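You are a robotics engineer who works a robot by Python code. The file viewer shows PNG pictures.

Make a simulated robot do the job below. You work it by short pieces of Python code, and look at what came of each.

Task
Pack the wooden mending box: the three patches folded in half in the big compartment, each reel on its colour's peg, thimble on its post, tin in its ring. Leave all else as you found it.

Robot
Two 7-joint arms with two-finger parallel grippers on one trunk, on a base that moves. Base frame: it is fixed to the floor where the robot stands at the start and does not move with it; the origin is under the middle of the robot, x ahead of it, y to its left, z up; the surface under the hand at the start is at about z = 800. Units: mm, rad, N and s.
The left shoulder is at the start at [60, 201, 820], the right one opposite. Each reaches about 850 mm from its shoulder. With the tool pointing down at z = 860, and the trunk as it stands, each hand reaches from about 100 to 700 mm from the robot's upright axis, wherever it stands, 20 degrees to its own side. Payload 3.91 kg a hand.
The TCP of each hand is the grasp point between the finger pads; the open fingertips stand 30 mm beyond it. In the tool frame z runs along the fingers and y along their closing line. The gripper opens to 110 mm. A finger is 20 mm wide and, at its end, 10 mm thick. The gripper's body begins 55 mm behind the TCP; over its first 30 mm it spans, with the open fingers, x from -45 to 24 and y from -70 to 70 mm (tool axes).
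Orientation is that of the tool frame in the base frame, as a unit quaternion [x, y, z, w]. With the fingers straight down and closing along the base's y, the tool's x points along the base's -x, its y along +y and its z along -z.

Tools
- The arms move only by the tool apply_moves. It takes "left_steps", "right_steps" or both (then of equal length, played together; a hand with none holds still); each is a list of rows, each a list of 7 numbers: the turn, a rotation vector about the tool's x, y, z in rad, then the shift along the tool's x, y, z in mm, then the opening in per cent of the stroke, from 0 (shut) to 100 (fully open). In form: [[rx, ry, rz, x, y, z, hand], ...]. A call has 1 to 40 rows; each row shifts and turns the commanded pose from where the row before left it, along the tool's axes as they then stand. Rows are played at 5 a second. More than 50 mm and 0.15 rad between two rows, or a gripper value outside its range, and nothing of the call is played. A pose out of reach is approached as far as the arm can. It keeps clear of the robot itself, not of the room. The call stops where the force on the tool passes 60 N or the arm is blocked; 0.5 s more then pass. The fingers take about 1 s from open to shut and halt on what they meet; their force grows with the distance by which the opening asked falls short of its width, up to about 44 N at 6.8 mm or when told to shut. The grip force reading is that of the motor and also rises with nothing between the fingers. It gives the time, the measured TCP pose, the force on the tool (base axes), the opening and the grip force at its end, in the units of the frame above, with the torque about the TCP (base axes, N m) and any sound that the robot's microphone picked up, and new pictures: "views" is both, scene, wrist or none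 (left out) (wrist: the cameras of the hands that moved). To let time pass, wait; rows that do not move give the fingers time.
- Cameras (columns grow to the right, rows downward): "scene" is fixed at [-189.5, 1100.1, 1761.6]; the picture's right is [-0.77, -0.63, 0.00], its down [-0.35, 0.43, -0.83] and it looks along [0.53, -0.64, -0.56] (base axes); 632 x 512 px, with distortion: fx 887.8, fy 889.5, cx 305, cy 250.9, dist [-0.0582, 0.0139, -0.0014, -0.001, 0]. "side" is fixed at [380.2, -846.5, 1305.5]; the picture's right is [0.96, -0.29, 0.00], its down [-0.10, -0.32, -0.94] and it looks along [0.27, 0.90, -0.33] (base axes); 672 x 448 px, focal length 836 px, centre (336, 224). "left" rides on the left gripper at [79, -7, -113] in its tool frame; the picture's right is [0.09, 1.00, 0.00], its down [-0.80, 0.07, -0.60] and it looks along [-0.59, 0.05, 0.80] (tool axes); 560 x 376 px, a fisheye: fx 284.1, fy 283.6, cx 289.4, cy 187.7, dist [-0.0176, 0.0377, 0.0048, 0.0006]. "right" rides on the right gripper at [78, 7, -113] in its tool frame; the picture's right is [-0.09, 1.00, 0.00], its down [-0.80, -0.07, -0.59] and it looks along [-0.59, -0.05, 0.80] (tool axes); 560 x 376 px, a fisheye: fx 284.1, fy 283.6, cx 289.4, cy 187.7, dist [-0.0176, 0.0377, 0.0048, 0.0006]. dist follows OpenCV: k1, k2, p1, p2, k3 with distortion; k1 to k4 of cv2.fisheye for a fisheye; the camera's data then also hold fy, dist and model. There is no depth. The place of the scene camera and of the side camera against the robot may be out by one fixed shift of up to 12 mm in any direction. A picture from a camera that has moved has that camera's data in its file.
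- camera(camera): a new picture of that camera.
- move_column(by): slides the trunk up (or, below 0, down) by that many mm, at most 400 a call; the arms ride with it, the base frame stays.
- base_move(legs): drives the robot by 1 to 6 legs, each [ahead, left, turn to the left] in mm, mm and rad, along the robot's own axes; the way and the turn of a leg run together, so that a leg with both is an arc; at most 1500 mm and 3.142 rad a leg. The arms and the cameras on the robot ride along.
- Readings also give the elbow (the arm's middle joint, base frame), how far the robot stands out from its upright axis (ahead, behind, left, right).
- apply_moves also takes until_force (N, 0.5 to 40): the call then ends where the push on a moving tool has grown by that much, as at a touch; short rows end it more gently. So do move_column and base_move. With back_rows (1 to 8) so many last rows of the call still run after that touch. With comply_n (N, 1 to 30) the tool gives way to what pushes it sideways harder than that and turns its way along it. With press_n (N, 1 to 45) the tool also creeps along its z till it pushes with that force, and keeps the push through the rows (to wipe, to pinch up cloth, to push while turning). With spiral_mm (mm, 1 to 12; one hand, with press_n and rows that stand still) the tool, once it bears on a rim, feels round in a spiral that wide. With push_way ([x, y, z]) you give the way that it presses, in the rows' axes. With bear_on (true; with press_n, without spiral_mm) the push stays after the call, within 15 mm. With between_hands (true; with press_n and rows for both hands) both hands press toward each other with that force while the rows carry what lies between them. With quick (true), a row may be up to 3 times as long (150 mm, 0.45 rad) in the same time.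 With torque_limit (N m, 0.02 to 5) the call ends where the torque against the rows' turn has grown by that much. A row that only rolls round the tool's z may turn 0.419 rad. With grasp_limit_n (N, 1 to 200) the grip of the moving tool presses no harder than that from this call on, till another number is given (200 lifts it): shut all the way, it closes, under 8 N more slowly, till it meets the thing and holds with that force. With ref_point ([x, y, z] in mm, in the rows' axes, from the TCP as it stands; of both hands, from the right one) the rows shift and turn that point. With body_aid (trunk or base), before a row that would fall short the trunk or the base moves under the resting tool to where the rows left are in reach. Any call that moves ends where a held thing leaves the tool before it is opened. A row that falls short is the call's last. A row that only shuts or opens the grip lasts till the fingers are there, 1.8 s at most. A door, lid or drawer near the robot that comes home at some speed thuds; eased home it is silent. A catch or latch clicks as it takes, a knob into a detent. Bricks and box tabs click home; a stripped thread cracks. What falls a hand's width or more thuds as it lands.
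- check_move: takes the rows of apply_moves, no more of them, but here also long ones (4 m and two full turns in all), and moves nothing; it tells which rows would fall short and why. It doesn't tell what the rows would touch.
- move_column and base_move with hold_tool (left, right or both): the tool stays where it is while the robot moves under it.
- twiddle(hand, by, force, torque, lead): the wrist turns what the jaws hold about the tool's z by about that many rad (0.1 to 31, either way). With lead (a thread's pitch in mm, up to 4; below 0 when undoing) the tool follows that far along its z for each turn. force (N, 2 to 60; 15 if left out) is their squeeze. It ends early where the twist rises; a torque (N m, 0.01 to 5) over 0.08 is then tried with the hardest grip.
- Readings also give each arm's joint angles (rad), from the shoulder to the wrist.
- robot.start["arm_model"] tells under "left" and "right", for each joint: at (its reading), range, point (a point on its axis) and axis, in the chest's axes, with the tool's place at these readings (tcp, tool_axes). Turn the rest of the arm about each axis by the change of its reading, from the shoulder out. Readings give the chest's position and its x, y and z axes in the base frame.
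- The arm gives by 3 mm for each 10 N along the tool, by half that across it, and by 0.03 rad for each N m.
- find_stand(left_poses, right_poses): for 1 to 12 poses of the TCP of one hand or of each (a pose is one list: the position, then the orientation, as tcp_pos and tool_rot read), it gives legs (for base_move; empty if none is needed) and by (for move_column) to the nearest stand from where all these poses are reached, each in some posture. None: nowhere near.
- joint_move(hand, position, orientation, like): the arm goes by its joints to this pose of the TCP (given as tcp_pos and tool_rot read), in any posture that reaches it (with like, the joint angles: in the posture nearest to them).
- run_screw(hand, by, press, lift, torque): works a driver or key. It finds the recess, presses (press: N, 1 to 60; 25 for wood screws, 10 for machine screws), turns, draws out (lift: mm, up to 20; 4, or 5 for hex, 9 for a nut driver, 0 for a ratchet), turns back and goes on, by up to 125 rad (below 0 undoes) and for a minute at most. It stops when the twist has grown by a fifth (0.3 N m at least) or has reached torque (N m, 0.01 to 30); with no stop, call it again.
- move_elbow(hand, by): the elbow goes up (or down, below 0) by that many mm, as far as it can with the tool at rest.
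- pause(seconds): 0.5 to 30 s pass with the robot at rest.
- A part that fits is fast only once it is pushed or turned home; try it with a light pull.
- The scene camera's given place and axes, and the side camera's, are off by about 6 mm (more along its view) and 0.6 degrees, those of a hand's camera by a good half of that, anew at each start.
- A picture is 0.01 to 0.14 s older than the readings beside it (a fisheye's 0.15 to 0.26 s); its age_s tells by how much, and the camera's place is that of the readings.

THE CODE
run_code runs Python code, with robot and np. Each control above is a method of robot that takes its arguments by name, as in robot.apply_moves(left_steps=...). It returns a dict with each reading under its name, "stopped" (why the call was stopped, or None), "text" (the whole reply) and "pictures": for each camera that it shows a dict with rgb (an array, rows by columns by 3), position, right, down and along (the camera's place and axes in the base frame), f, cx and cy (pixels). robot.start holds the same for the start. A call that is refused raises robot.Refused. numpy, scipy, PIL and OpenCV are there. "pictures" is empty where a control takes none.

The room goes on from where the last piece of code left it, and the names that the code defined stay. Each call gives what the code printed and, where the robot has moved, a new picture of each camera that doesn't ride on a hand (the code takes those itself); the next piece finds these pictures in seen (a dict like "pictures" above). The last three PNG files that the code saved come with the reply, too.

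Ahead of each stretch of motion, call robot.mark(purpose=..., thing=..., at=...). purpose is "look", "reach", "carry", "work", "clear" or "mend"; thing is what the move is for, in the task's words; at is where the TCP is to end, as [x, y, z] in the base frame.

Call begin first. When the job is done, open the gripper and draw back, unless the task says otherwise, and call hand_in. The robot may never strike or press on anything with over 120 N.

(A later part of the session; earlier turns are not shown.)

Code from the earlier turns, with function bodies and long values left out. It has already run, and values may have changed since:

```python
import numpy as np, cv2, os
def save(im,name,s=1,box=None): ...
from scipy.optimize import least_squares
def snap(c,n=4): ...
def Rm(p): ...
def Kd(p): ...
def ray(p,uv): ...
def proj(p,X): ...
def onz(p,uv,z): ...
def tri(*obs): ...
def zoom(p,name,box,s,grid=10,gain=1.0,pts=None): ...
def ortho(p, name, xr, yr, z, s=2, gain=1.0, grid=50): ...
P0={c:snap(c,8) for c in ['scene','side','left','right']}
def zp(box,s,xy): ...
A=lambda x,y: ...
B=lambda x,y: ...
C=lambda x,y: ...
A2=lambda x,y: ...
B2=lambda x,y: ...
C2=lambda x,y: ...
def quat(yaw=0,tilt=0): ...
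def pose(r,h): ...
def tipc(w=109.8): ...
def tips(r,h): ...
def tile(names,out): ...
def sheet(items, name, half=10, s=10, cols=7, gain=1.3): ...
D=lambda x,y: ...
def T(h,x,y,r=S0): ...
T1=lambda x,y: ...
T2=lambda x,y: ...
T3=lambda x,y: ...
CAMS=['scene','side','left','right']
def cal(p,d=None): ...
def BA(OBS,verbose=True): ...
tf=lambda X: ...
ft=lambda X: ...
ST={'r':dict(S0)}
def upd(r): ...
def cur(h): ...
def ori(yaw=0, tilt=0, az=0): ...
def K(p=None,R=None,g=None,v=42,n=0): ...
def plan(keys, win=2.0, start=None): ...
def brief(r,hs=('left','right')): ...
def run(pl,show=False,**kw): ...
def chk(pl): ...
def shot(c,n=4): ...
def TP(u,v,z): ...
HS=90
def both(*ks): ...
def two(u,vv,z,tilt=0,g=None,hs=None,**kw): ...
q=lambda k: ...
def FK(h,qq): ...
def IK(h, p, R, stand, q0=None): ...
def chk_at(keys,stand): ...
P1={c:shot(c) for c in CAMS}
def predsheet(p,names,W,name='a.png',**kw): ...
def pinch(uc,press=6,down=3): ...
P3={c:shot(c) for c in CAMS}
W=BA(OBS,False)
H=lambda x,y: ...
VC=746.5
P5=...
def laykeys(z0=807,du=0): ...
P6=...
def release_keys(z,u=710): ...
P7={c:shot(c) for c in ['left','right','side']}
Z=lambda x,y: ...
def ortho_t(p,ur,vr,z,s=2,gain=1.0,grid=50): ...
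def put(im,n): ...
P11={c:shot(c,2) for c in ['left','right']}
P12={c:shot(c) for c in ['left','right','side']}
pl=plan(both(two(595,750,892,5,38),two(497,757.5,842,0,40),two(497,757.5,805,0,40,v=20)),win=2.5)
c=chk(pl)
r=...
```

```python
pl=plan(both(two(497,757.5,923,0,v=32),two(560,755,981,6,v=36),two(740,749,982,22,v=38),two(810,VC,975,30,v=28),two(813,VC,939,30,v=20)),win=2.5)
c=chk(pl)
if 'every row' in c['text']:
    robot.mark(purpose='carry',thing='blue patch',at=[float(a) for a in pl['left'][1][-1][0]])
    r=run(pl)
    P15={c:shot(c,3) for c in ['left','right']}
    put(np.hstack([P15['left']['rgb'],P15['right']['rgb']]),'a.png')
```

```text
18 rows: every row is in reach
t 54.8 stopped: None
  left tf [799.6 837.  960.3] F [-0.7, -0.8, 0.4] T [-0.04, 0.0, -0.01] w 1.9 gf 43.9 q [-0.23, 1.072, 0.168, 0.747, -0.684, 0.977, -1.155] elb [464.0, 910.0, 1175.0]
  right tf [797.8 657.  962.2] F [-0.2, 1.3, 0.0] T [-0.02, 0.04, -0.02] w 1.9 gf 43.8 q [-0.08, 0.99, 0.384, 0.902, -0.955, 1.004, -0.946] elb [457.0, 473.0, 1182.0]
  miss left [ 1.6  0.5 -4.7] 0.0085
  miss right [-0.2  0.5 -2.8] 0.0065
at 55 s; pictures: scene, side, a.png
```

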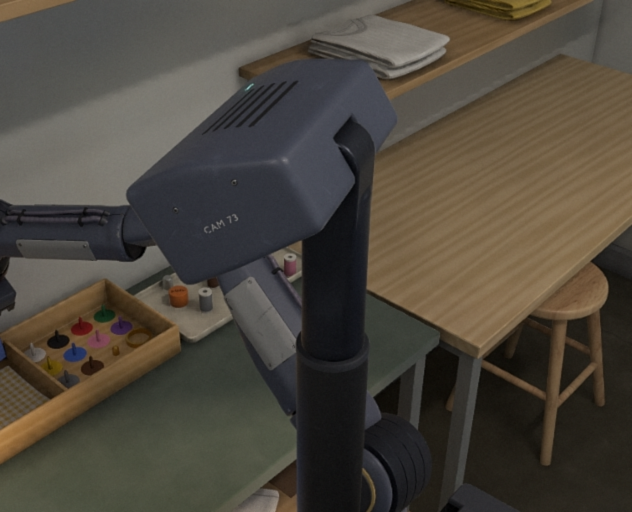

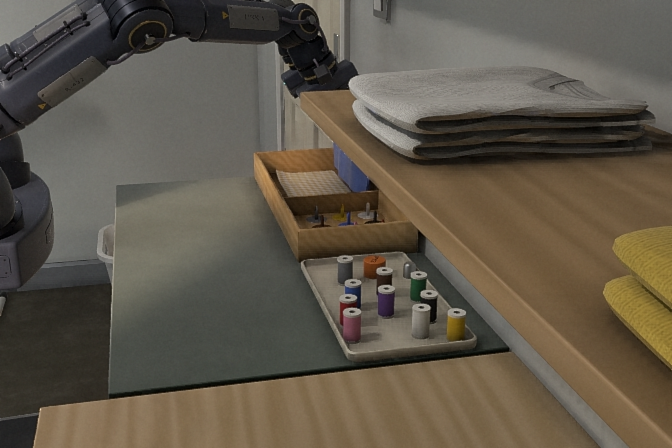

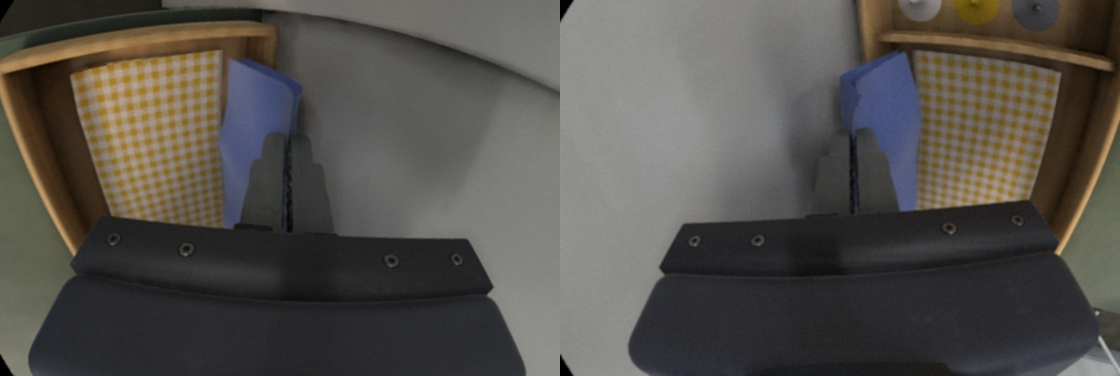

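```python
pl=plan(both(*laykeys(813,-6)),win=1.5)
robot.mark(purpose='work',thing='blue patch',at=[float(a) for a in pl['left'][1][-1][0]])
r=run(pl)
P16={c:shot(c,2) for c in ['left','right']}
if r['stopped'] is None:
    pl=plan(both(*release_keys(825,704)),win=1.5)
    robot.mark(purpose='clear',thing='blue patch',at=[float(a) for a in pl['left'][1][-1][0]])
    r=run(pl)
P17={c:shot(c) for c in ['left','right','side']}
put(np.hstack([ortho_t(cal(P17['left']),(640,850),(760,900),815,4,1.5),ortho_t(cal(P17['right']),(640,850),(595,735),815,4,1.5)]),'a.png')
put(np.hstack([ortho_t(cal(P16['left']),(640,850),(760,900),815,4,1.8),ortho_t(cal(P16['right']),(640,850),(595,735),815,4,1.8)]),'b.png')
zoom(P17['side'],'c.png',(220,100,420,260),5,gain=1.4,grid=20)
```

```text
t 58.0 stopped: None
  left tf [692.9 836.7 853.5] F [-0.2, -0.9, 0.3] T [0.0, -0.03, 0.01] w 1.9 gf 44.2 q [-0.208, 0.944, 0.094, 1.306, -0.714, 0.742, -0.953] elb [444.0, 934.0, 1204.0]
  right tf [694.2 656.4 852.7] F [-0.2, 0.9, 0.1] T [-0.01, -0.02, -0.01] w 1.9 gf 44.3 q [-0.017, 0.908, 0.325, 1.395, -1.005, 0.815, -0.681] elb [442.0, 449.0, 1196.0]
  miss left [-0.9  0.2  0.3] 0.0052
  miss right [ 0.5 -0.1 -0.5] 0.0102
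t 60.4 stopped: None
  left tf [672.9 828.1 939.3] F [0.0, -0.1, 0.0] T [-0.01, 0.0, 0.01] w 33.4 gf 0.1 q [-0.239, 0.855, 0.176, 1.169, -0.588, 1.103, -1.059] elb [424.0, 938.0, 1228.0]
  right tf [673.1 648.2 939.9] F [0.0, 0.4, -0.3] T [-0.04, -0.01, -0.01] w 33.4 gf 0.1 q [-0.017, 0.799, 0.429, 1.276, -0.794, 1.148, -0.873] elb [418.0, 439.0, 1221.0]
  miss left [ 0.2 -0.4 -0. ] 0.0034
  miss right [ 0.3 -0.3  0.6] 0.0037
at 60 s; pictures: scene, side, a.png, b.png, c.png
```

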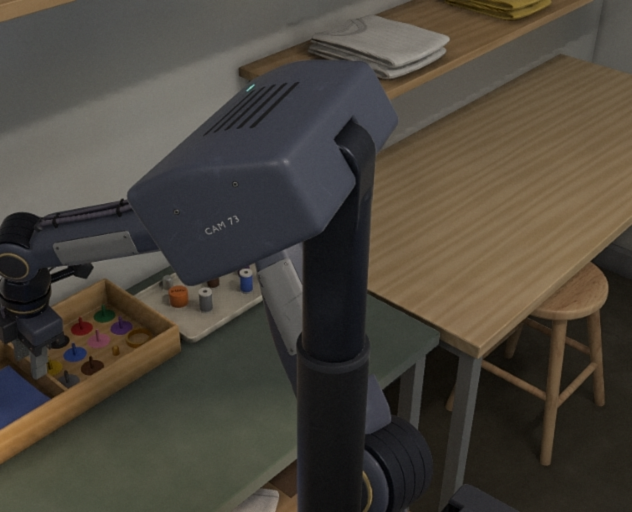

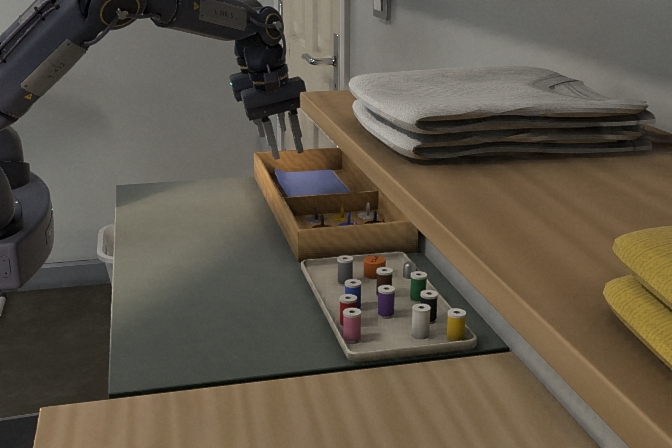

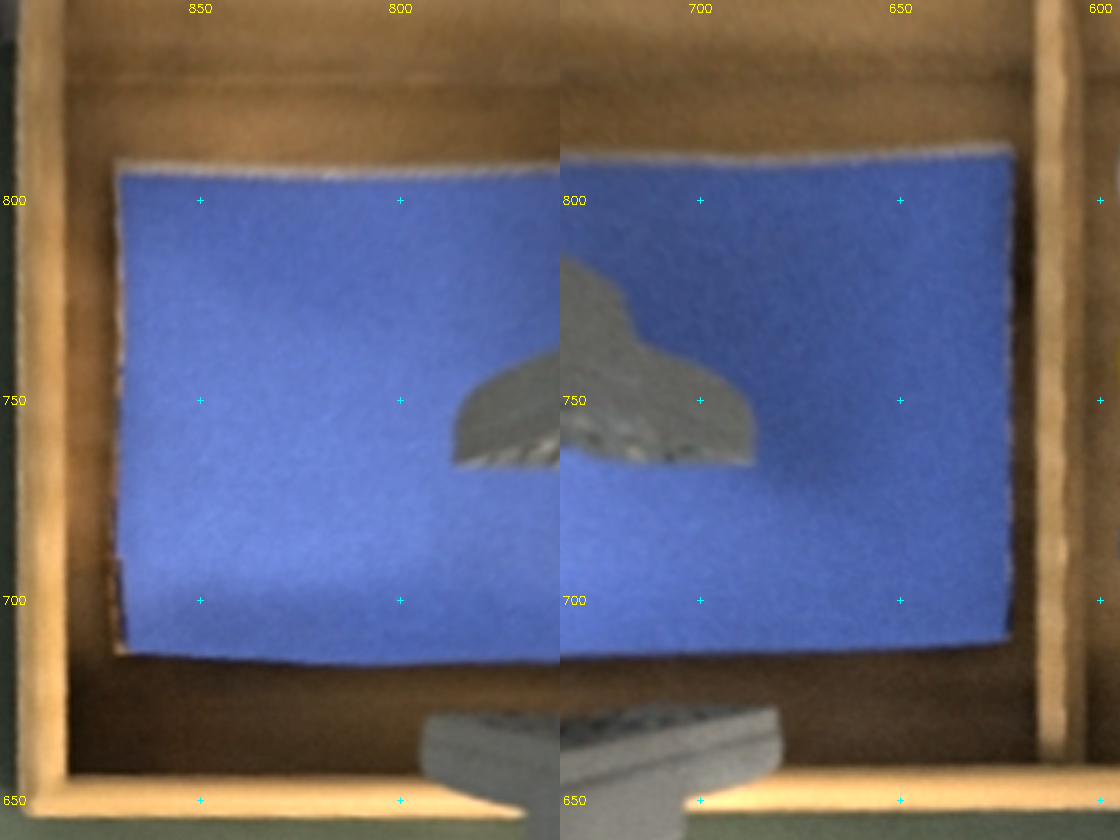

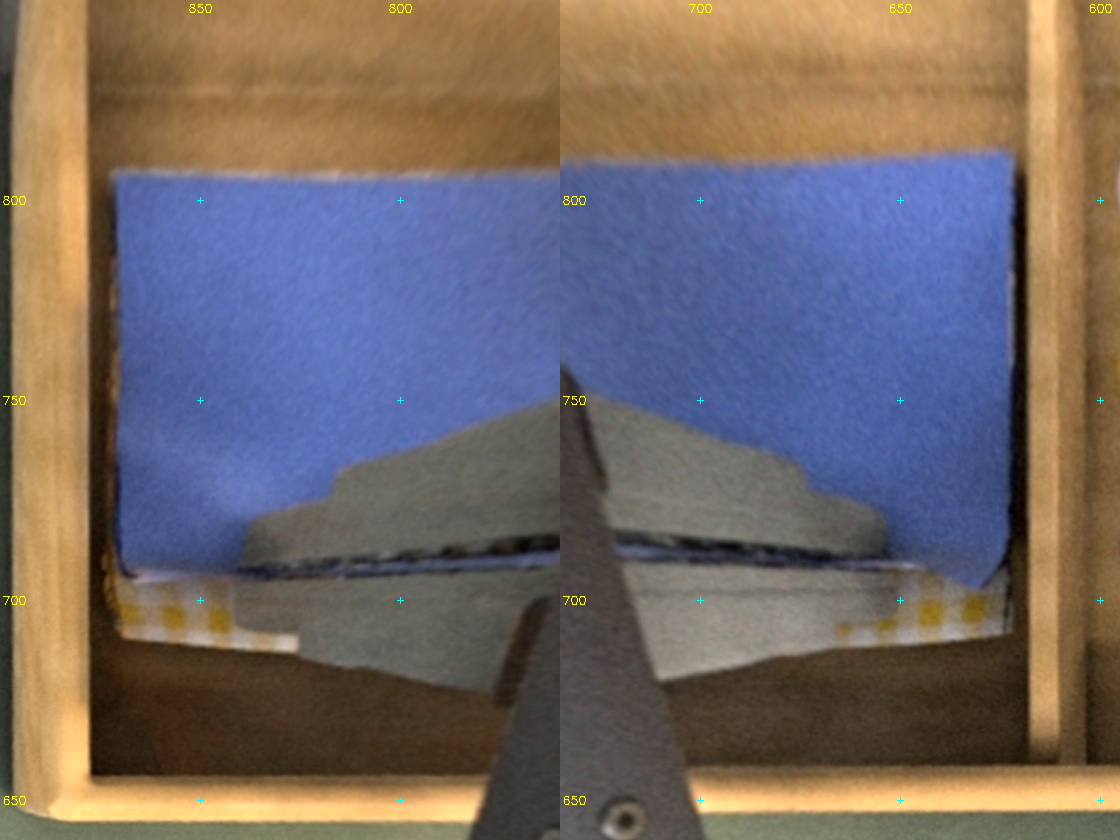

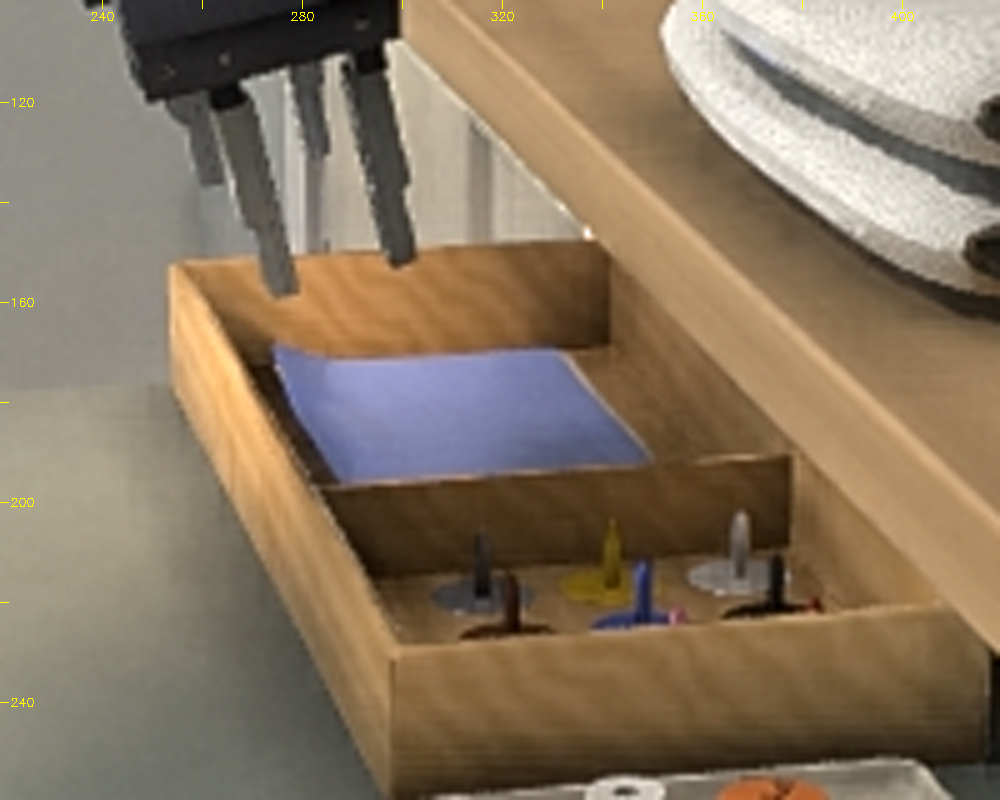

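```python
def toolpt(p,uv,x=None,y=None,z=None):
    q=cal(p); P,R=p['tool']; o=R.inv().apply(q['position']-P); d=R.inv().apply(ray(q,uv))
    i,val=[(i,a) for i,a in enumerate((x,y,z)) if a is not None][0]
    return o+d*(val-o[i])/d[i]
for uv in [(668,253),(700,254),(720,298),(742,301),(795,412),(502,267),(472,270),(455,318),(432,324),(390,436)]:
    print(uv,toolpt(P1['right'],H(*uv),x=10))
TILT=25
def rori(yaw): return ori(yaw,TILT,yaw)
def gpose(u,v,ztop,yaw=0,depth=6):
    R=rori(yaw); return TP(u,v,ztop-depth)-R.apply([0,0,20]),R
RE={n[2:]:tf(W[n]) for n in W if n.startswith('r_')}
tests=[(809,574,847,0),(809,574,910,0),(809,430,847,0),(713,574,847,0),(713,430,847,0),(793,83,844,-30),(793,83,905,-30),(754,106,844,-30),(665,115,844,-20),(815,290,830,0)]
for st in [(90,560,3.85,1000),(90,540,3.85,1000)]:
  for t in tests:
    p,R=gpose(*t); x,e,pts=IK('right',p,R,st,np.array([-0.1,0.9,0.4,1.1,-0.8,1.0,0.6])); print(t,np.round(x,2).tolist(),round(e,1),'elbow',pts[3],'wrist',pts[5])
chk_at({'right':[K(*gpose(*t)) for t in tests],'left':[K(TP(500,900,1000),ori(-90,0))]*len(tests)},(90,560,3.85,1000))
```

```text
(668, 253) [10.  22.3 27.5]
(700, 254) [10.  30.9 25.6]
(720, 298) [10.  30.9  0.5]
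(742, 301) [10.  35.8 -1.5]
(795, 412) [ 10.   36.  -41.5]
(502, 267) [ 10.  -23.2  27.3]
(472, 270) [ 10.  -31.8  27.5]
(455, 318) [ 10.  -31.6   1.1]
(432, 324) [ 10.  -37.   -0.7]
(390, 436) [ 10.  -36.7 -40.1]
(809, 574, 847, 0) [-0.2, 1.21, 0.26, 0.85, -0.92, 0.94, 0.75] 0.0 elbow [ 469.6  402.  1134.7] wrist [ 714.   574.  1044.9]
(809, 574, 910, 0) [-0.23, 1.14, 0.3, 0.78, -0.88, 1.06, 0.69] 0.0 elbow [ 459.3  400.4 1156.6] wrist [ 713.9  574.  1107.9]
(809, 430, 847, 0) [0.06, 1.02, 0.28, 1.08, -0.9, 0.81, 0.59] 0.0 elbow [ 453.3  304.5 1161.7] wrist [ 713.9  430.  1044.9]
(713, 574, 847, 0) [-0.26, 0.97, 0.19, 1.37, -1.02, 0.77, 1.08] 0.0 elbow [ 430.8  381.8 1204.3] wrist [ 617.9  574.  1044.9]
(713, 430, 847, 0) [0.02, 0.78, 0.19, 1.56, -1.01, 0.62, 0.87] 0.0 elbow [ 404.2  291.4 1225.1] wrist [ 618.   430.  1044.9]
(793, 83, 844, -30) [0.53, 0.97, 0.27, 0.81, -0.77, 0.88, 0.44] 0.0 elbow [ 416.2  182.  1131.2] wrist [ 710.7  130.5 1041.9]
(793, 83, 905, -30) [0.5, 0.91, 0.3, 0.75, -0.74, 1.0, 0.4] 0.0 elbow [ 408.1  187.9 1152.8] wrist [ 710.7  130.5 1102.9]
(754, 106, 844, -30) [0.51, 0.82, 0.2, 1.11, -0.78, 0.75, 0.57] 0.0 elbow [ 390.8  184.3 1174.1] wrist [ 671.7  153.5 1041.9]
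(665, 115, 844, -20) [0.64, 0.59, 0.21, 1.54, -0.76, 0.52, 0.42] 0.0 elbow [ 325.3  171.6 1226.5] wrist [ 575.7  147.5 1041.9]
(815, 290, 830, 0) [0.34, 0.98, 0.36, 1.05, -0.84, 0.77, 0.29] 0.0 elbow [ 437.   228.3 1144.1] wrist [ 719.9  290.  1027.9]
(809, 574, 847, 0) [-0.24, 1.25, 0.27, 0.79, -0.91, 0.96, 0.76] 0.0 elbow [ 470.4  397.3 1127.4] wrist [ 714.   574.  1044.9]
(809, 574, 910, 0) [-0.27, 1.18, 0.3, 0.72, -0.88, 1.09, 0.7] 0.0 elbow [ 460.7  396.5 1149.1] wrist [ 713.9  574.  1107.9]
(809, 430, 847, 0) [0.02, 1.04, 0.28, 1.06, -0.91, 0.82, 0.62] 0.0 elbow [ 456.3  296.9 1160.2] wrist [ 713.9  430.  1044.9]
(713, 574, 847, 0) [-0.29, 1.0, 0.2, 1.32, -1.01, 0.8, 1.1] 0.0 elbow [ 433.2  375.5 1199.3] wrist [ 617.9  574.  1044.9]
(713, 430, 847, 0) [-0.02, 0.8, 0.19, 1.54, -1.02, 0.64, 0.91] 0.0 elbow [ 408.6  283.1 1223.7] wrist [ 618.   430.  1044.9]
(793, 83, 844, -30) [0.49, 0.95, 0.25, 0.87, -0.78, 0.86, 0.5] 0.0 elbow [ 416.9  169.5 1139.6] wrist [ 710.7  130.5 1041.9]
(793, 83, 905, -30) [0.47, 0.88, 0.28, 0.81, -0.75, 0.98, 0.45] 0.0 elbow [ 407.4  174.7 1161.3] wrist [ 710.7  130.5 1102.9]
(754, 106, 844, -30) [0.47, 0.81, 0.18, 1.15, -0.8, 0.73, 0.63] 0.0 elbow [ 392.8  173.3 1180.3] wrist [ 671.7  153.5 1041.9]
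(665, 115, 844, -20) [0.58, 0.58, 0.18, 1.57, -0.78, 0.51, 0.49] 0.0 elbow [ 328.7  161.4 1232. ] wrist [ 575.7  147.5 1041.9]
(815, 290, 830, 0) [0.3, 0.99, 0.34, 1.06, -0.85, 0.76, 0.34] 0.0 elbow [ 440.4  218.5 1146.6] wrist [ 719.9  290.  1027.9]
every row is in reach
at 60 s; pictures: scene, side
```

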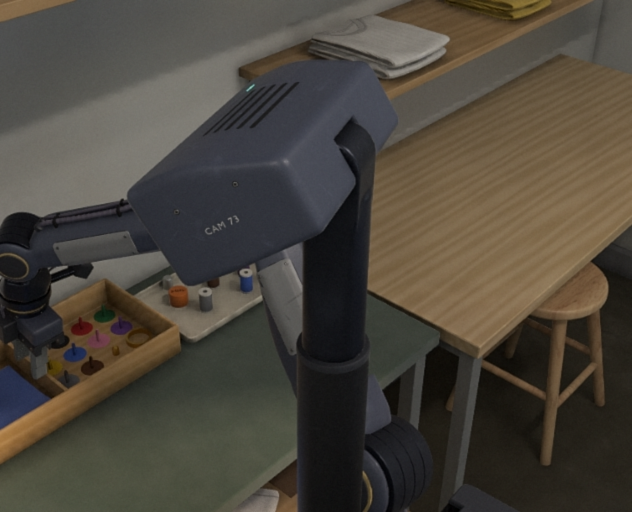

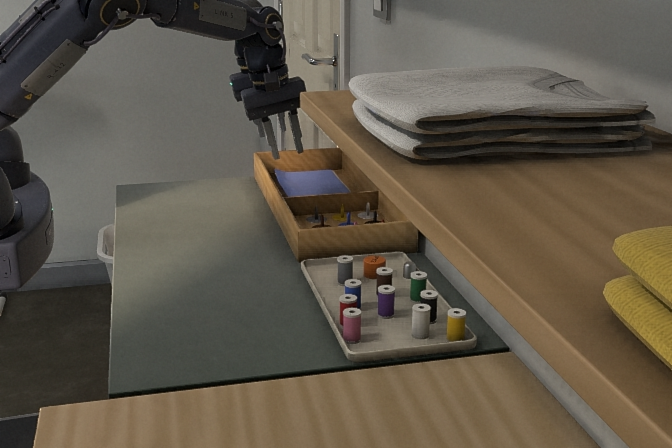

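```python
c0=np.array(ST['r']['chest position']); d=TP(88,555,0)-c0; d[2]=0; print(d)
robot.mark(purpose='reach',thing='reels',at=[float(a) for a in cur('right')[0]+d])
r=upd(robot.base_move(legs=[[float(d[0]),float(d[1]),0]])); brief(r); print(tf(r['chest position']),r['chest axes'])
P18={c:shot(c,6) for c in CAMS}
save(P18['left']['rgb'],'a.png',2); save(P18['right']['rgb'],'b.png',2.4)
```

```text
[   6.8 -169.2    0. ]
t 65.5 stopped: stopped in leg 1: the robot was blocked (the scanner: something stands in the base's way); the commanded pose is now the measured one
  left tf [683.2 729.5 939.1] F [-0.3, 0.0, 0.2] T [-0.01, -0.03, 0.0] w 33.4 gf 0.0 q [-0.239, 0.855, 0.176, 1.171, -0.588, 1.101, -1.059] elb [427.0, 839.0, 1228.0]
  right tf [683.2 549.8 939.8] F [-0.2, 0.3, 0.1] T [-0.04, -0.01, -0.01] w 33.4 gf 0.0 q [-0.017, 0.799, 0.429, 1.278, -0.794, 1.148, -0.871] elb [421.0, 340.0, 1222.0]
[ 80.2 624.6 998.4] [[1.0, -0.0002, -0.0027], [0.0002, 1.0, 0.0002], [0.0027, -0.0002, 1.0]]
at 66 s; pictures: scene, side, a.png, b.png
```

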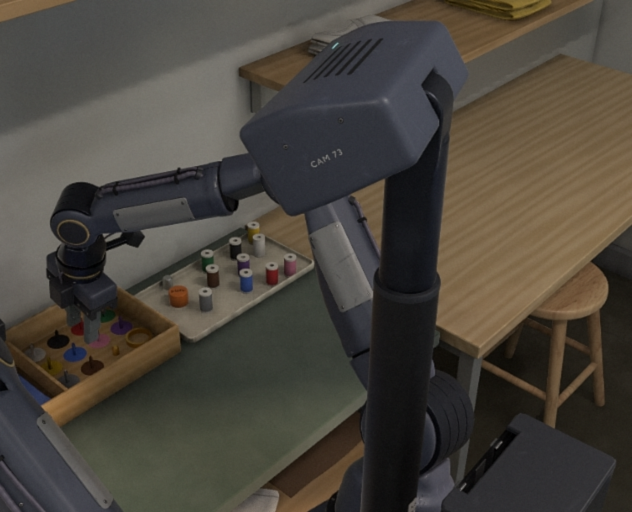

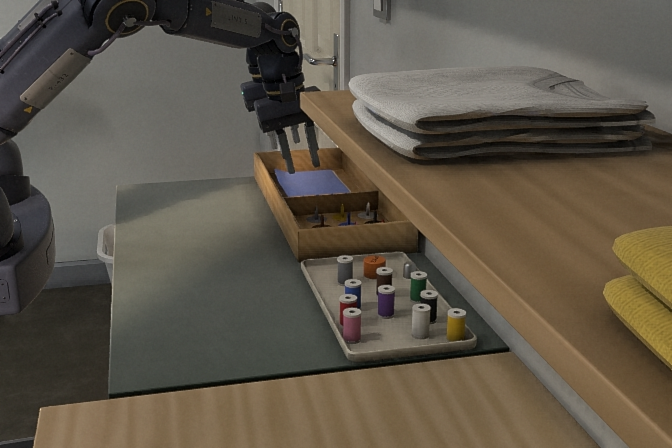

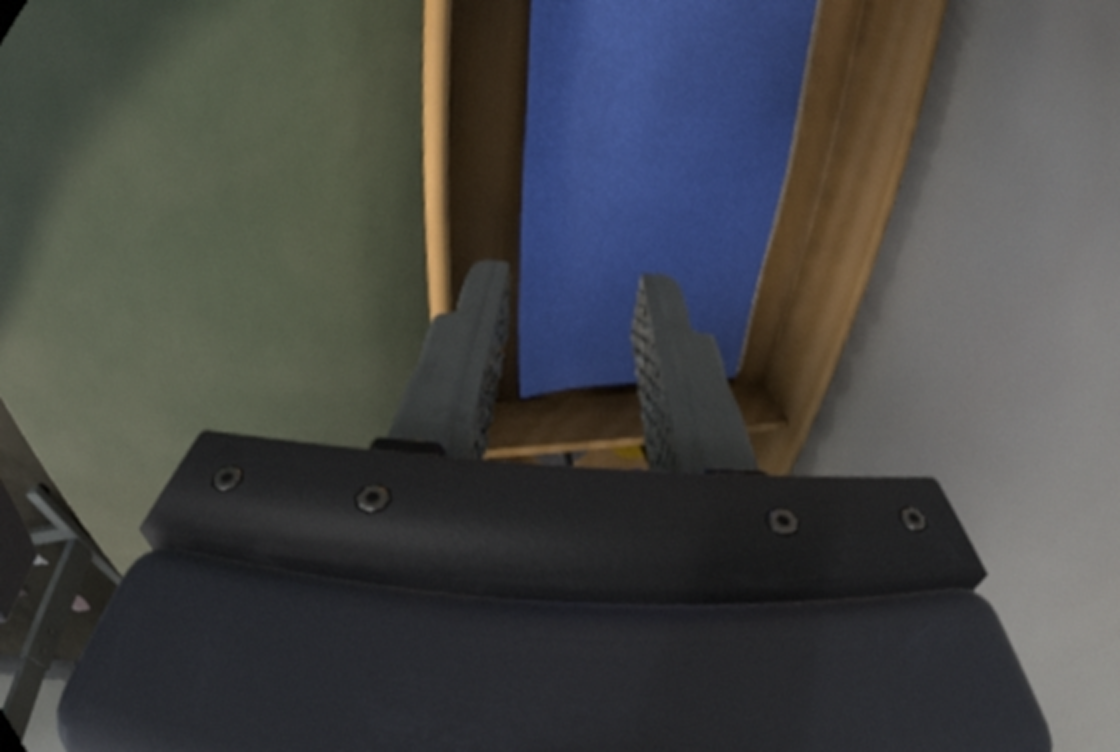

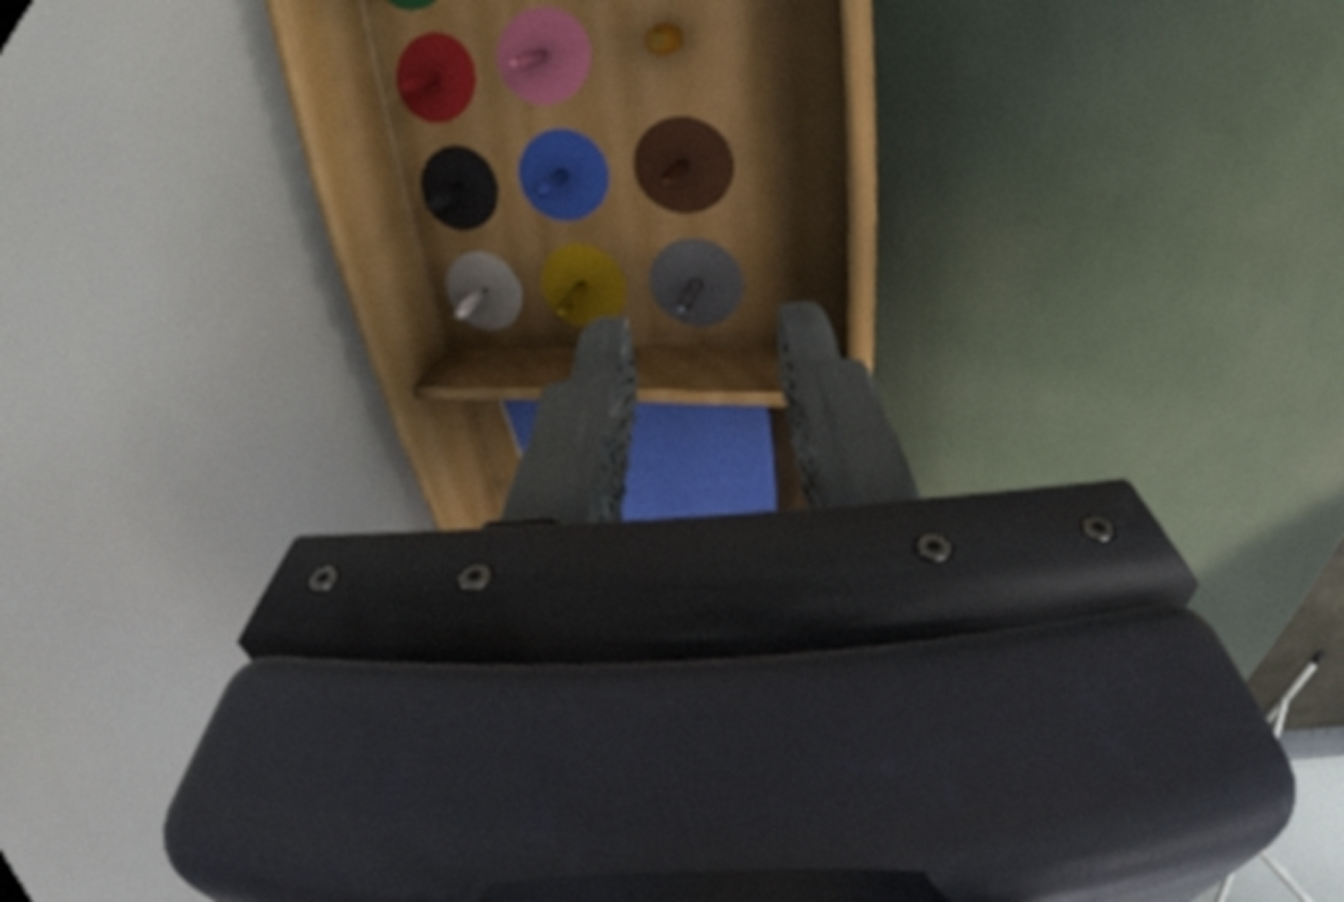

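```python
c0=np.array(ST['r']['chest position']); d=TP(74,555,0)-c0; d[2]=0; print(d)
robot.mark(purpose='reach',thing='reels',at=[float(a) for a in cur('right')[0]+d])
r=upd(robot.base_move(legs=[[float(d[0]),float(d[1]),0]])); brief(r); print(tf(r['chest position']),r['chest axes'])
P19={c:shot(c,6) for c in CAMS}
save(P19['left']['rgb'],'a.png',2); save(P19['right']['rgb'],'b.png',2.4)
```

```text
[-10.9 -69.    0. ]
t 66.9 stopped: None
  left tf [677.3 660.2 939.2] F [-0.2, 0.0, 0.2] T [-0.01, -0.03, -0.01] w 33.4 gf 0.1 q [-0.239, 0.855, 0.176, 1.171, -0.588, 1.101, -1.058] elb [417.0, 770.0, 1228.0]
  right tf [677.3 480.6 939.8] F [-0.2, 0.2, 0.0] T [-0.03, -0.02, -0.01] w 33.4 gf 0.1 q [-0.017, 0.799, 0.429, 1.278, -0.794, 1.148, -0.871] elb [411.0, 271.0, 1222.0]
[ 74.3 555.5 998.4] [[1.0, -0.0004, -0.0026], [0.0004, 1.0, 0.0005], [0.0026, -0.0005, 1.0]]
at 67 s; pictures: scene, side, a.png, b.png
```

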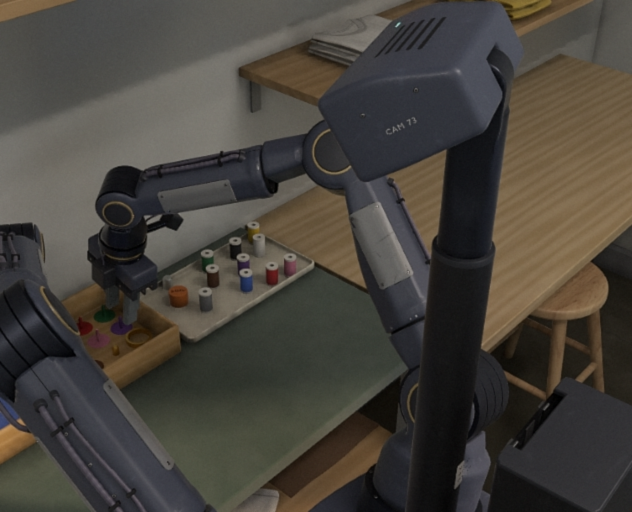

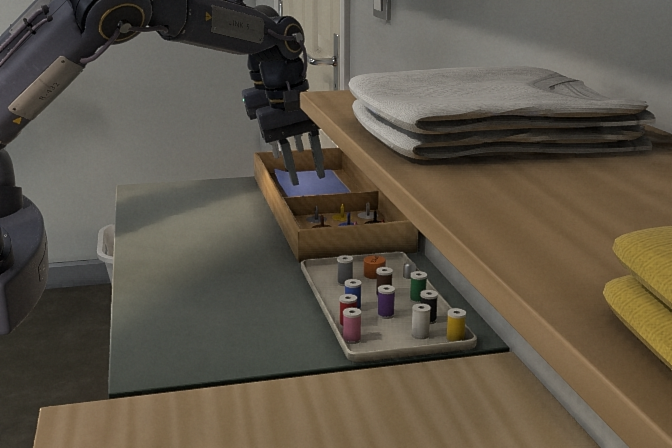

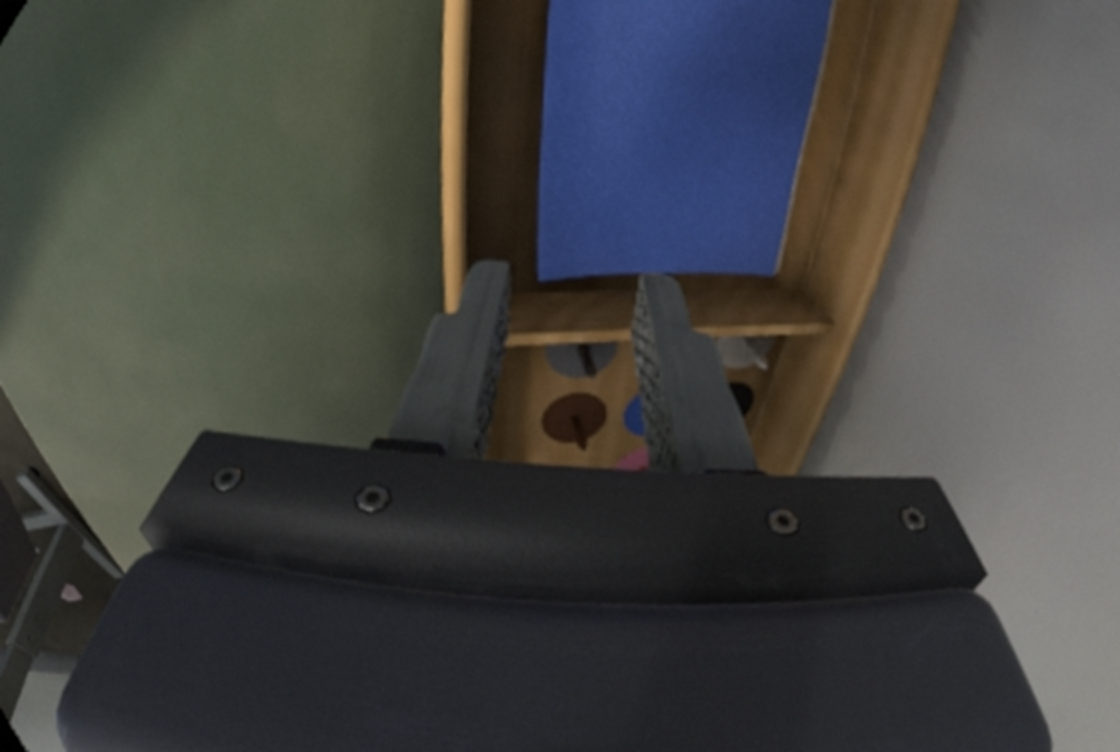

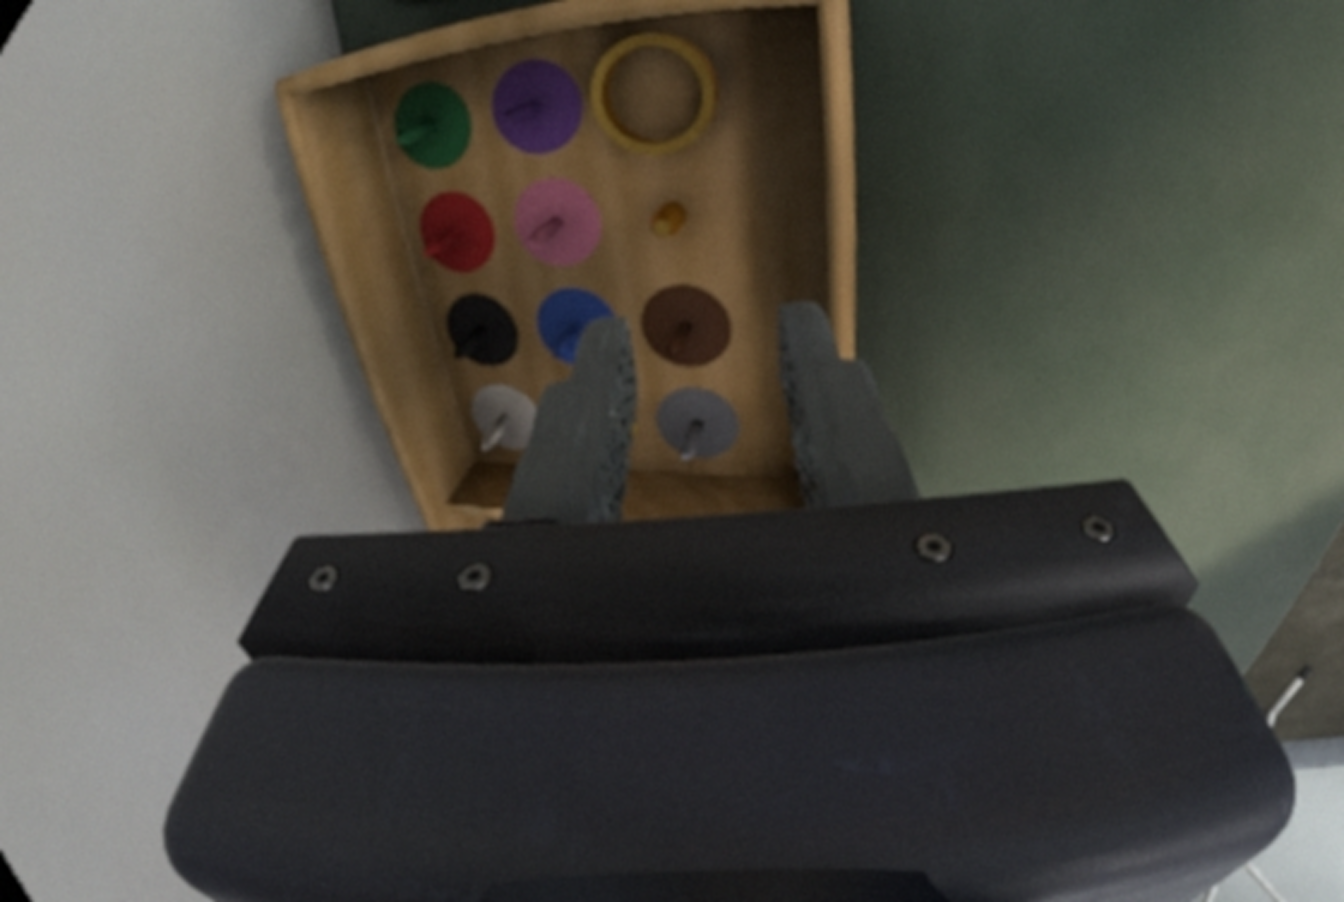

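```python
from scipy.ndimage import map_coordinates, gaussian_filter1d
def sample(img,uv):
    return np.stack([map_coordinates(img[...,c].astype(float),[uv[...,1],uv[...,0]],order=3,mode='nearest') for c in range(3)],-1)
def fitcircle(q,c,r,win=4,fixr=False,arc=None,iters=2,mode='grad',ax=None,thr=.5,nang=72):
    # c: base-frame centre guess; circle normal = z (or columns ax)
    c=np.array(c,float); e1,e2=(ft([1,0,0]),ft([0,1,0])) if ax is None else ax
    th=np.linspace(0,2*np.pi,nang,endpoint=False) if arc is None else np.radians(np.concatenate([np.arange(a,b+1,5) for a,b in arc]))
    D=np.outer(np.cos(th),e1)+np.outer(np.sin(th),e2); Hh,Ww=q['rgb'].shape[:2]
    for it in range(iters):
        rs=np.arange(-win,win+.01,.1)+r
        X=c+rs[None,:,None]*D[:,None,:]; uv=proj(q,X.reshape(-1,3)).reshape(len(th),len(rs),2)
        ok=((uv>1)&(uv<[Ww-2,Hh-2])).all((1,2))
        v=sample(q['rgb'],uv); g=gaussian_filter1d(v,3,axis=1,order=1,mode='nearest')
        g=np.linalg.norm(g,axis=2) if mode=='grad' else -g.sum(2) if mode=='bright' else g.sum(2)
        j=g.argmax(1); ok&=(j>1)&(j<len(rs)-2)
        if ok.sum()<8: return None
        Pt=np.c_[np.cos(th)*rs[j],np.sin(th)*rs[j]][ok]
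        f=lambda x: np.linalg.norm(Pt-x[:2],axis=1)-(r if fixr else x[2])
        s=least_squares(f,[0,0,r],loss='cauchy',f_scale=.3); res=f(s.x)
        c=c+s.x[0]*e1+s.x[1]*e2; r=r if fixr else s.x[2]; win=max(2,win*.6)
    inl=np.abs(res)<thr
    return dict(c=c,r=r,frac=inl.sum()/len(th),rms=float(np.sqrt(np.mean(res[inl]**2))) if inl.any() else 9,uv=proj(q,c))
GRID={'grey':(0,3),'yellow':(1,3),'white':(2,3),'brown':(0,2),'blue':(1,2),'black':(2,2),'post':(0,1),'pink':(1,1),'red':(2,1),'ring':(0,0),'purple':(1,0),'green':(2,0)}
COL=[k for k in GRID if k not in('post','ring')]
g0=lambda k: np.array([715+48*GRID[k][0],432+48*GRID[k][1]])
DOBS=[]
for nm,p in [('19r',P19['right']),('18r',P18['right']),('17r',P17['right']),('12r',P12['right']),('7r',P7['right']),('6r',P6['right']),('11r',P11['right']),('5r',P5['right']),('19l',P19['left']),('3l',P3['left']),('0s',P0['scene'])]:
    q=cal(p)
    for k in COL:
        f=fitcircle(q,TP(*g0(k),808),18,win=5,iters=3)
        if f and f['frac']>.62 and abs(f['r']-18)<1.3:
            print(nm,k,(tf(f['c'])[:2]-g0(k)).round(2).tolist(),round(f['r'],2),round(f['frac'],2),round(f['rms'],2)); DOBS.append((p,'d_'+k,f['uv'],.35))
```

```text
19r grey [1.26, -1.44] 18.85 0.82 0.24
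19r brown [1.47, -1.24] 18.6 1.0 0.15
19r blue [1.18, -1.0] 18.64 0.67 0.18
19r black [0.83, -0.96] 18.35 0.96 0.19
19r pink [1.27, -0.83] 18.97 0.67 0.23
19r red [0.98, -0.74] 18.48 0.93 0.19
19r purple [1.31, -0.53] 18.65 1.0 0.14
19r green [0.94, -0.43] 18.59 0.92 0.17
18r grey [1.29, 0.92] 18.82 0.9 0.21
18r yellow [0.96, 0.96] 18.6 0.71 0.23
18r white [0.74, 1.19] 19.12 0.85 0.25
18r brown [1.33, 1.1] 18.64 1.0 0.12
18r blue [1.04, 1.35] 18.63 1.0 0.14
18r black [0.77, 1.51] 18.42 0.97 0.14
18r pink [1.25, 1.6] 18.93 0.75 0.25
18r red [0.77, 1.83] 18.47 1.0 0.12
17r yellow [0.55, 1.27] 18.7 0.69 0.24
17r white [0.34, 1.38] 18.98 0.85 0.19
12r yellow [0.93, 1.69] 18.75 0.72 0.25
12r white [0.56, 1.8] 19.05 0.92 0.21
7r grey [1.0, 0.96] 18.75 0.64 0.22
7r yellow [0.65, 1.31] 18.65 0.68 0.25
7r white [0.34, 1.36] 18.95 0.94 0.17
6r white [-0.79, 1.33] 18.77 0.81 0.16
11r white [0.07, 1.33] 18.84 0.81 0.2
19l brown [-0.23, -3.26] 18.72 0.94 0.17
3l purple [-0.26, -1.39] 18.79 0.64 0.19
3l green [-0.52, -1.44] 18.58 0.94 0.17
0s brown [-0.34, -2.32] 18.53 0.69 0.21
0s blue [-0.98, -2.11] 18.71 0.96 0.19
0s black [-1.45, -1.82] 18.47 0.94 0.21
0s pink [-0.25, -2.27] 18.96 0.67 0.22
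0s red [-1.31, -1.6] 18.53 0.89 0.21
0s purple [-0.64, -1.63] 18.79 0.76 0.26
0s green [-0.85, -1.56] 18.62 0.86 0.2
at 67 s; pictures: none, as the robot has not moved
```

```python
sc,si,l3,r3=cal(P0['scene']),cal(P0['side']),cal(P3['left']),cal(P3['right'])
E=lambda x,y: zp((420,0),8,(x,y))
tin=tf(tri((sc,C(407,602)),(si,A(568,417)),(l3,E(590,805)))[0]); thim=tf(tri((sc,C(334,505)),(si,A(778,436)),(l3,E(748,953)))[0]); print(tin,thim)
RE={n[2:]:tf(W[n]) for n in W if n.startswith('r_')}
ORDER=['black','white','red','green','yellow','blue','pink','purple','grey','brown']
def clearance(k,yaw,rest,open_=36):
    f=np.array([np.cos(np.radians(yaw)),np.sin(np.radians(yaw))]); c=np.array([-f[1],f[0]]); best=99
    for o,rad in [(RE[j],11.7) for j in rest if j!=k]+[(tin,17)]:
        d=o[:2]-RE[k][:2]; a,b=d@f,abs(d@c)
        da=max(-16-a,a-14,0); db=max(open_/2-b,b-open_/2-10,0); best=min(best,np.hypot(da,db)-rad)
    return best
for i,k in enumerate(ORDER):
    print(k,RE[k],[(y,round(clearance(k,y,ORDER[i:]),1)) for y in (-45,-35,-30,-20,-10,0,10,20)])
```

```text
[749.2 313.1 829.5] [798.8 295.8 826.2]
black [777.9 146.  843.8] [(-45, np.float64(4.7)), (-35, np.float64(5.9)), (-30, np.float64(6.0)), (-20, np.float64(5.1)), (-10, np.float64(2.8)), (0, np.float64(1.8)), (10, np.float64(3.9)), (20, np.float64(8.1))]
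white [754.1 107.1 843.9] [(-45, np.float64(19.3)), (-35, np.float64(23.0)), (-30, np.float64(24.4)), (-20, np.float64(20.5)), (-10, np.float64(17.0)), (0, np.float64(13.5)), (10, np.float64(8.9)), (20, np.float64(4.8))]
red [669.9 157.2 843.9] [(-45, np.float64(1.8)), (-35, np.float64(-0.3)), (-30, np.float64(-0.1)), (-20, np.float64(1.9)), (-10, np.float64(2.9)), (0, np.float64(2.6)), (10, np.float64(1.1)), (20, np.float64(-1.1))]
green [785.1 211.1 843.8] [(-45, np.float64(20.8)), (-35, np.float64(24.6)), (-30, np.float64(24.7)), (-20, np.float64(22.0)), (-10, np.float64(18.5)), (0, np.float64(14.8)), (10, np.float64(10.2)), (20, np.float64(6.7))]
yellow [793.2  83.7 843.8] [(-45, np.float64(83.1)), (-35, np.float64(78.8)), (-30, np.float64(76.5)), (-20, np.float64(72.8)), (-10, np.float64(70.0)), (0, np.float64(68.5)), (10, np.float64(68.3)), (20, np.float64(69.5))]
blue [688.7 204.3 844.1] [(-45, np.float64(21.3)), (-35, np.float64(19.9)), (-30, np.float64(19.9)), (-20, np.float64(20.9)), (-10, np.float64(17.4)), (0, np.float64(12.9)), (10, np.float64(8.7)), (20, np.float64(6.2))]
pink [664.7 114.8 843.9] [(-45, np.float64(46.6)), (-35, np.float64(45.0)), (-30, np.float64(44.1)), (-20, np.float64(43.3)), (-10, np.float64(44.0)), (0, np.float64(46.2)), (10, np.float64(49.5)), (20, np.float64(53.7))]
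purple [727.2 174.4 844. ] [(-45, np.float64(20.1)), (-35, np.float64(20.8)), (-30, np.float64(21.9)), (-20, np.float64(24.0)), (-10, np.float64(24.2)), (0, np.float64(22.5)), (10, np.float64(21.1)), (20, np.float64(21.5))]
grey [699.  293.2 843.9] [(-45, np.float64(5.8)), (-35, np.float64(6.3)), (-30, np.float64(7.3)), (-20, np.float64(10.6)), (-10, np.float64(15.0)), (0, np.float64(19.2)), (10, np.float64(22.6)), (20, np.float64(26.3))]
brown [742.7 236.5 843.9] [(-45, np.float64(28.5)), (-35, np.float64(27.6)), (-30, np.float64(27.8)), (-20, np.float64(29.4)), (-10, np.float64(31.5)), (0, np.float64(31.6)), (10, np.float64(29.6)), (20, np.float64(28.6))]
at 67 s; pictures: none, as the robot has not moved
```

```python
GO=36/110*100
def G(u,v,ztop,yaw=0,g=None,depth=6,**kw):
    p,R=gpose(u,v,ztop,yaw,depth); return K(p,R,g,**kw)
b=RE['black']
park=K(TP(520,830,985),ori(-90,0),None)
pl=plan({'right':[G(740,230,915,-8,GO),G(b[0],b[1],844+35,-30,GO,v=30)],'left':[K(TP(560,790,975),ori(-90,3)),park]},win=2.5)
c=chk(pl)
for p,R,g in pl['right'][1][::2]: print(tf(p+R.apply([0,0,30])),tf(p+R.apply([0,0,-205])))
```

```text
Traceback (most recent call last):
  File "code39", line 7, in <module>
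    pl=plan({'right':[G(740,230,915,-8,GO),G(b[0],b[1],844+35,-30,GO,v=30)],'left':[K(TP(560,790,975),ori(-90,3)),park]},win=2.5)
                                           ~^^^^^^^^^^^^^^^^^^^^^^^^^^^^^^
TypeError: G() got multiple values for argument 'v'
at 67 s; pictures: none, as the robot has not moved
```

```python
def G(u,vv,ztop,yaw=0,g=None,depth=6,**kw):
    p,R=gpose(u,vv,ztop,yaw,depth); return K(p,R,g,**kw)
pl=plan({'right':[G(740,230,915,-8,GO),G(b[0],b[1],844+35,-30,GO,v=30)],'left':[K(TP(560,790,975),ori(-90,3)),park]},win=2.5)
c=chk(pl)
for p,R,g in pl['right'][1][::2]: print(tf(p+R.apply([0,0,30])),tf(p+R.apply([0,0,-205])))
```

```text
19 rows: every row is in reach
[684.4 476.6 910.3] [ 635.3  475.8 1140.1]
[691.6 447.9 909. ] [ 636.1  443.9 1137.3]
[701.  410.3 907.3] [ 636.7  404.1 1133.3]
[710.4 372.3 905.8] [ 637.1  366.4 1129. ]
[719.7 334.1 904.2] [ 637.9  330.7 1124.5]
[729.  295.6 902.7] [ 639.7  297.  1120. ]
[738.  256.8 901.1] [ 642.7  265.  1115.7]
[751.6 213.6 892.6] [ 654.9  235.  1105.7]
[772.7 164.5 872.7] [ 682.6  206.2 1085.7]
[781.6 143.9 863.9] [ 695.6  193.6 1076.9]
at 67 s; pictures: scene, side
```

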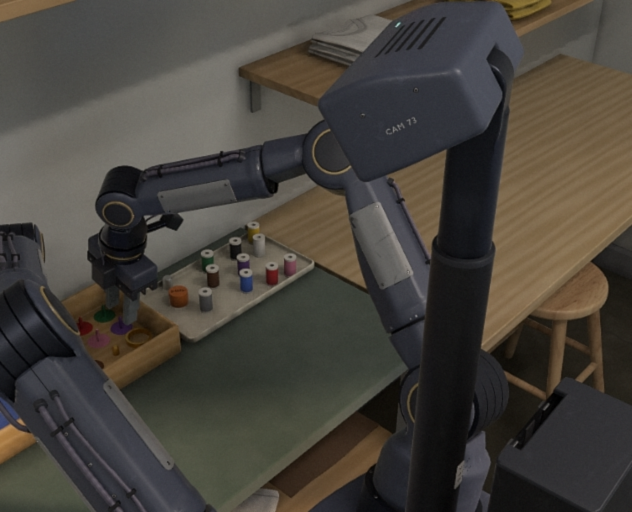

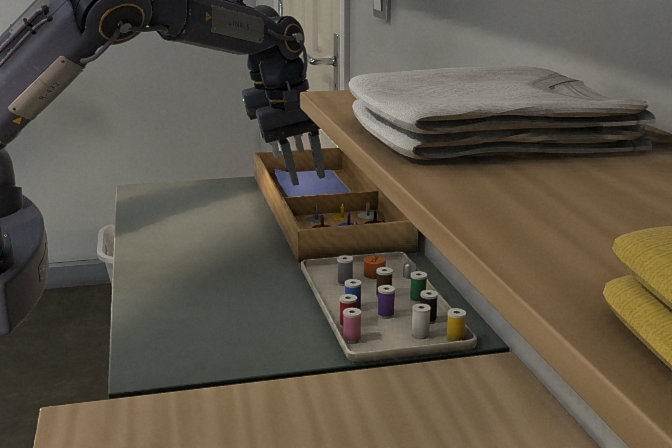

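```python
def mark(purpose,thing,p): robot.mark(purpose=purpose,thing=thing,at=[float(a) for a in p])
mark('reach','black reel',gpose(b[0],b[1],844,-30)[0])
r=run(pl)
Q1={c:shot(c,6) for c in ['right','side','scene']}
save(Q1['right']['rgb'],'a.png',2.4)
```

```text
t 71.1 stopped: None
  right tf [770.3 150.6 891.3] F [-0.2, 0.4, 0.2] T [-0.02, 0.0, -0.01] w 36.5 gf 0.1 q [0.272, 0.862, -0.04, 0.955, -0.543, 0.838, 0.503] elb [416.0, 208.0, 1181.0]
  left tf [519.5 830.7 984.7] F [-0.2, 0.1, 0.0] T [-0.01, -0.01, 0.0] w 33.4 gf 0.0 q [0.079, 0.354, 0.183, 1.621, -0.436, 1.236, -1.388] elb [286.0, 868.0, 1293.0]
  miss right [-0.3  0.3  0.2] 0.0042
  miss left [-0.5  0.7 -0.3] 0.0029
at 71 s; pictures: scene, side, a.png
```

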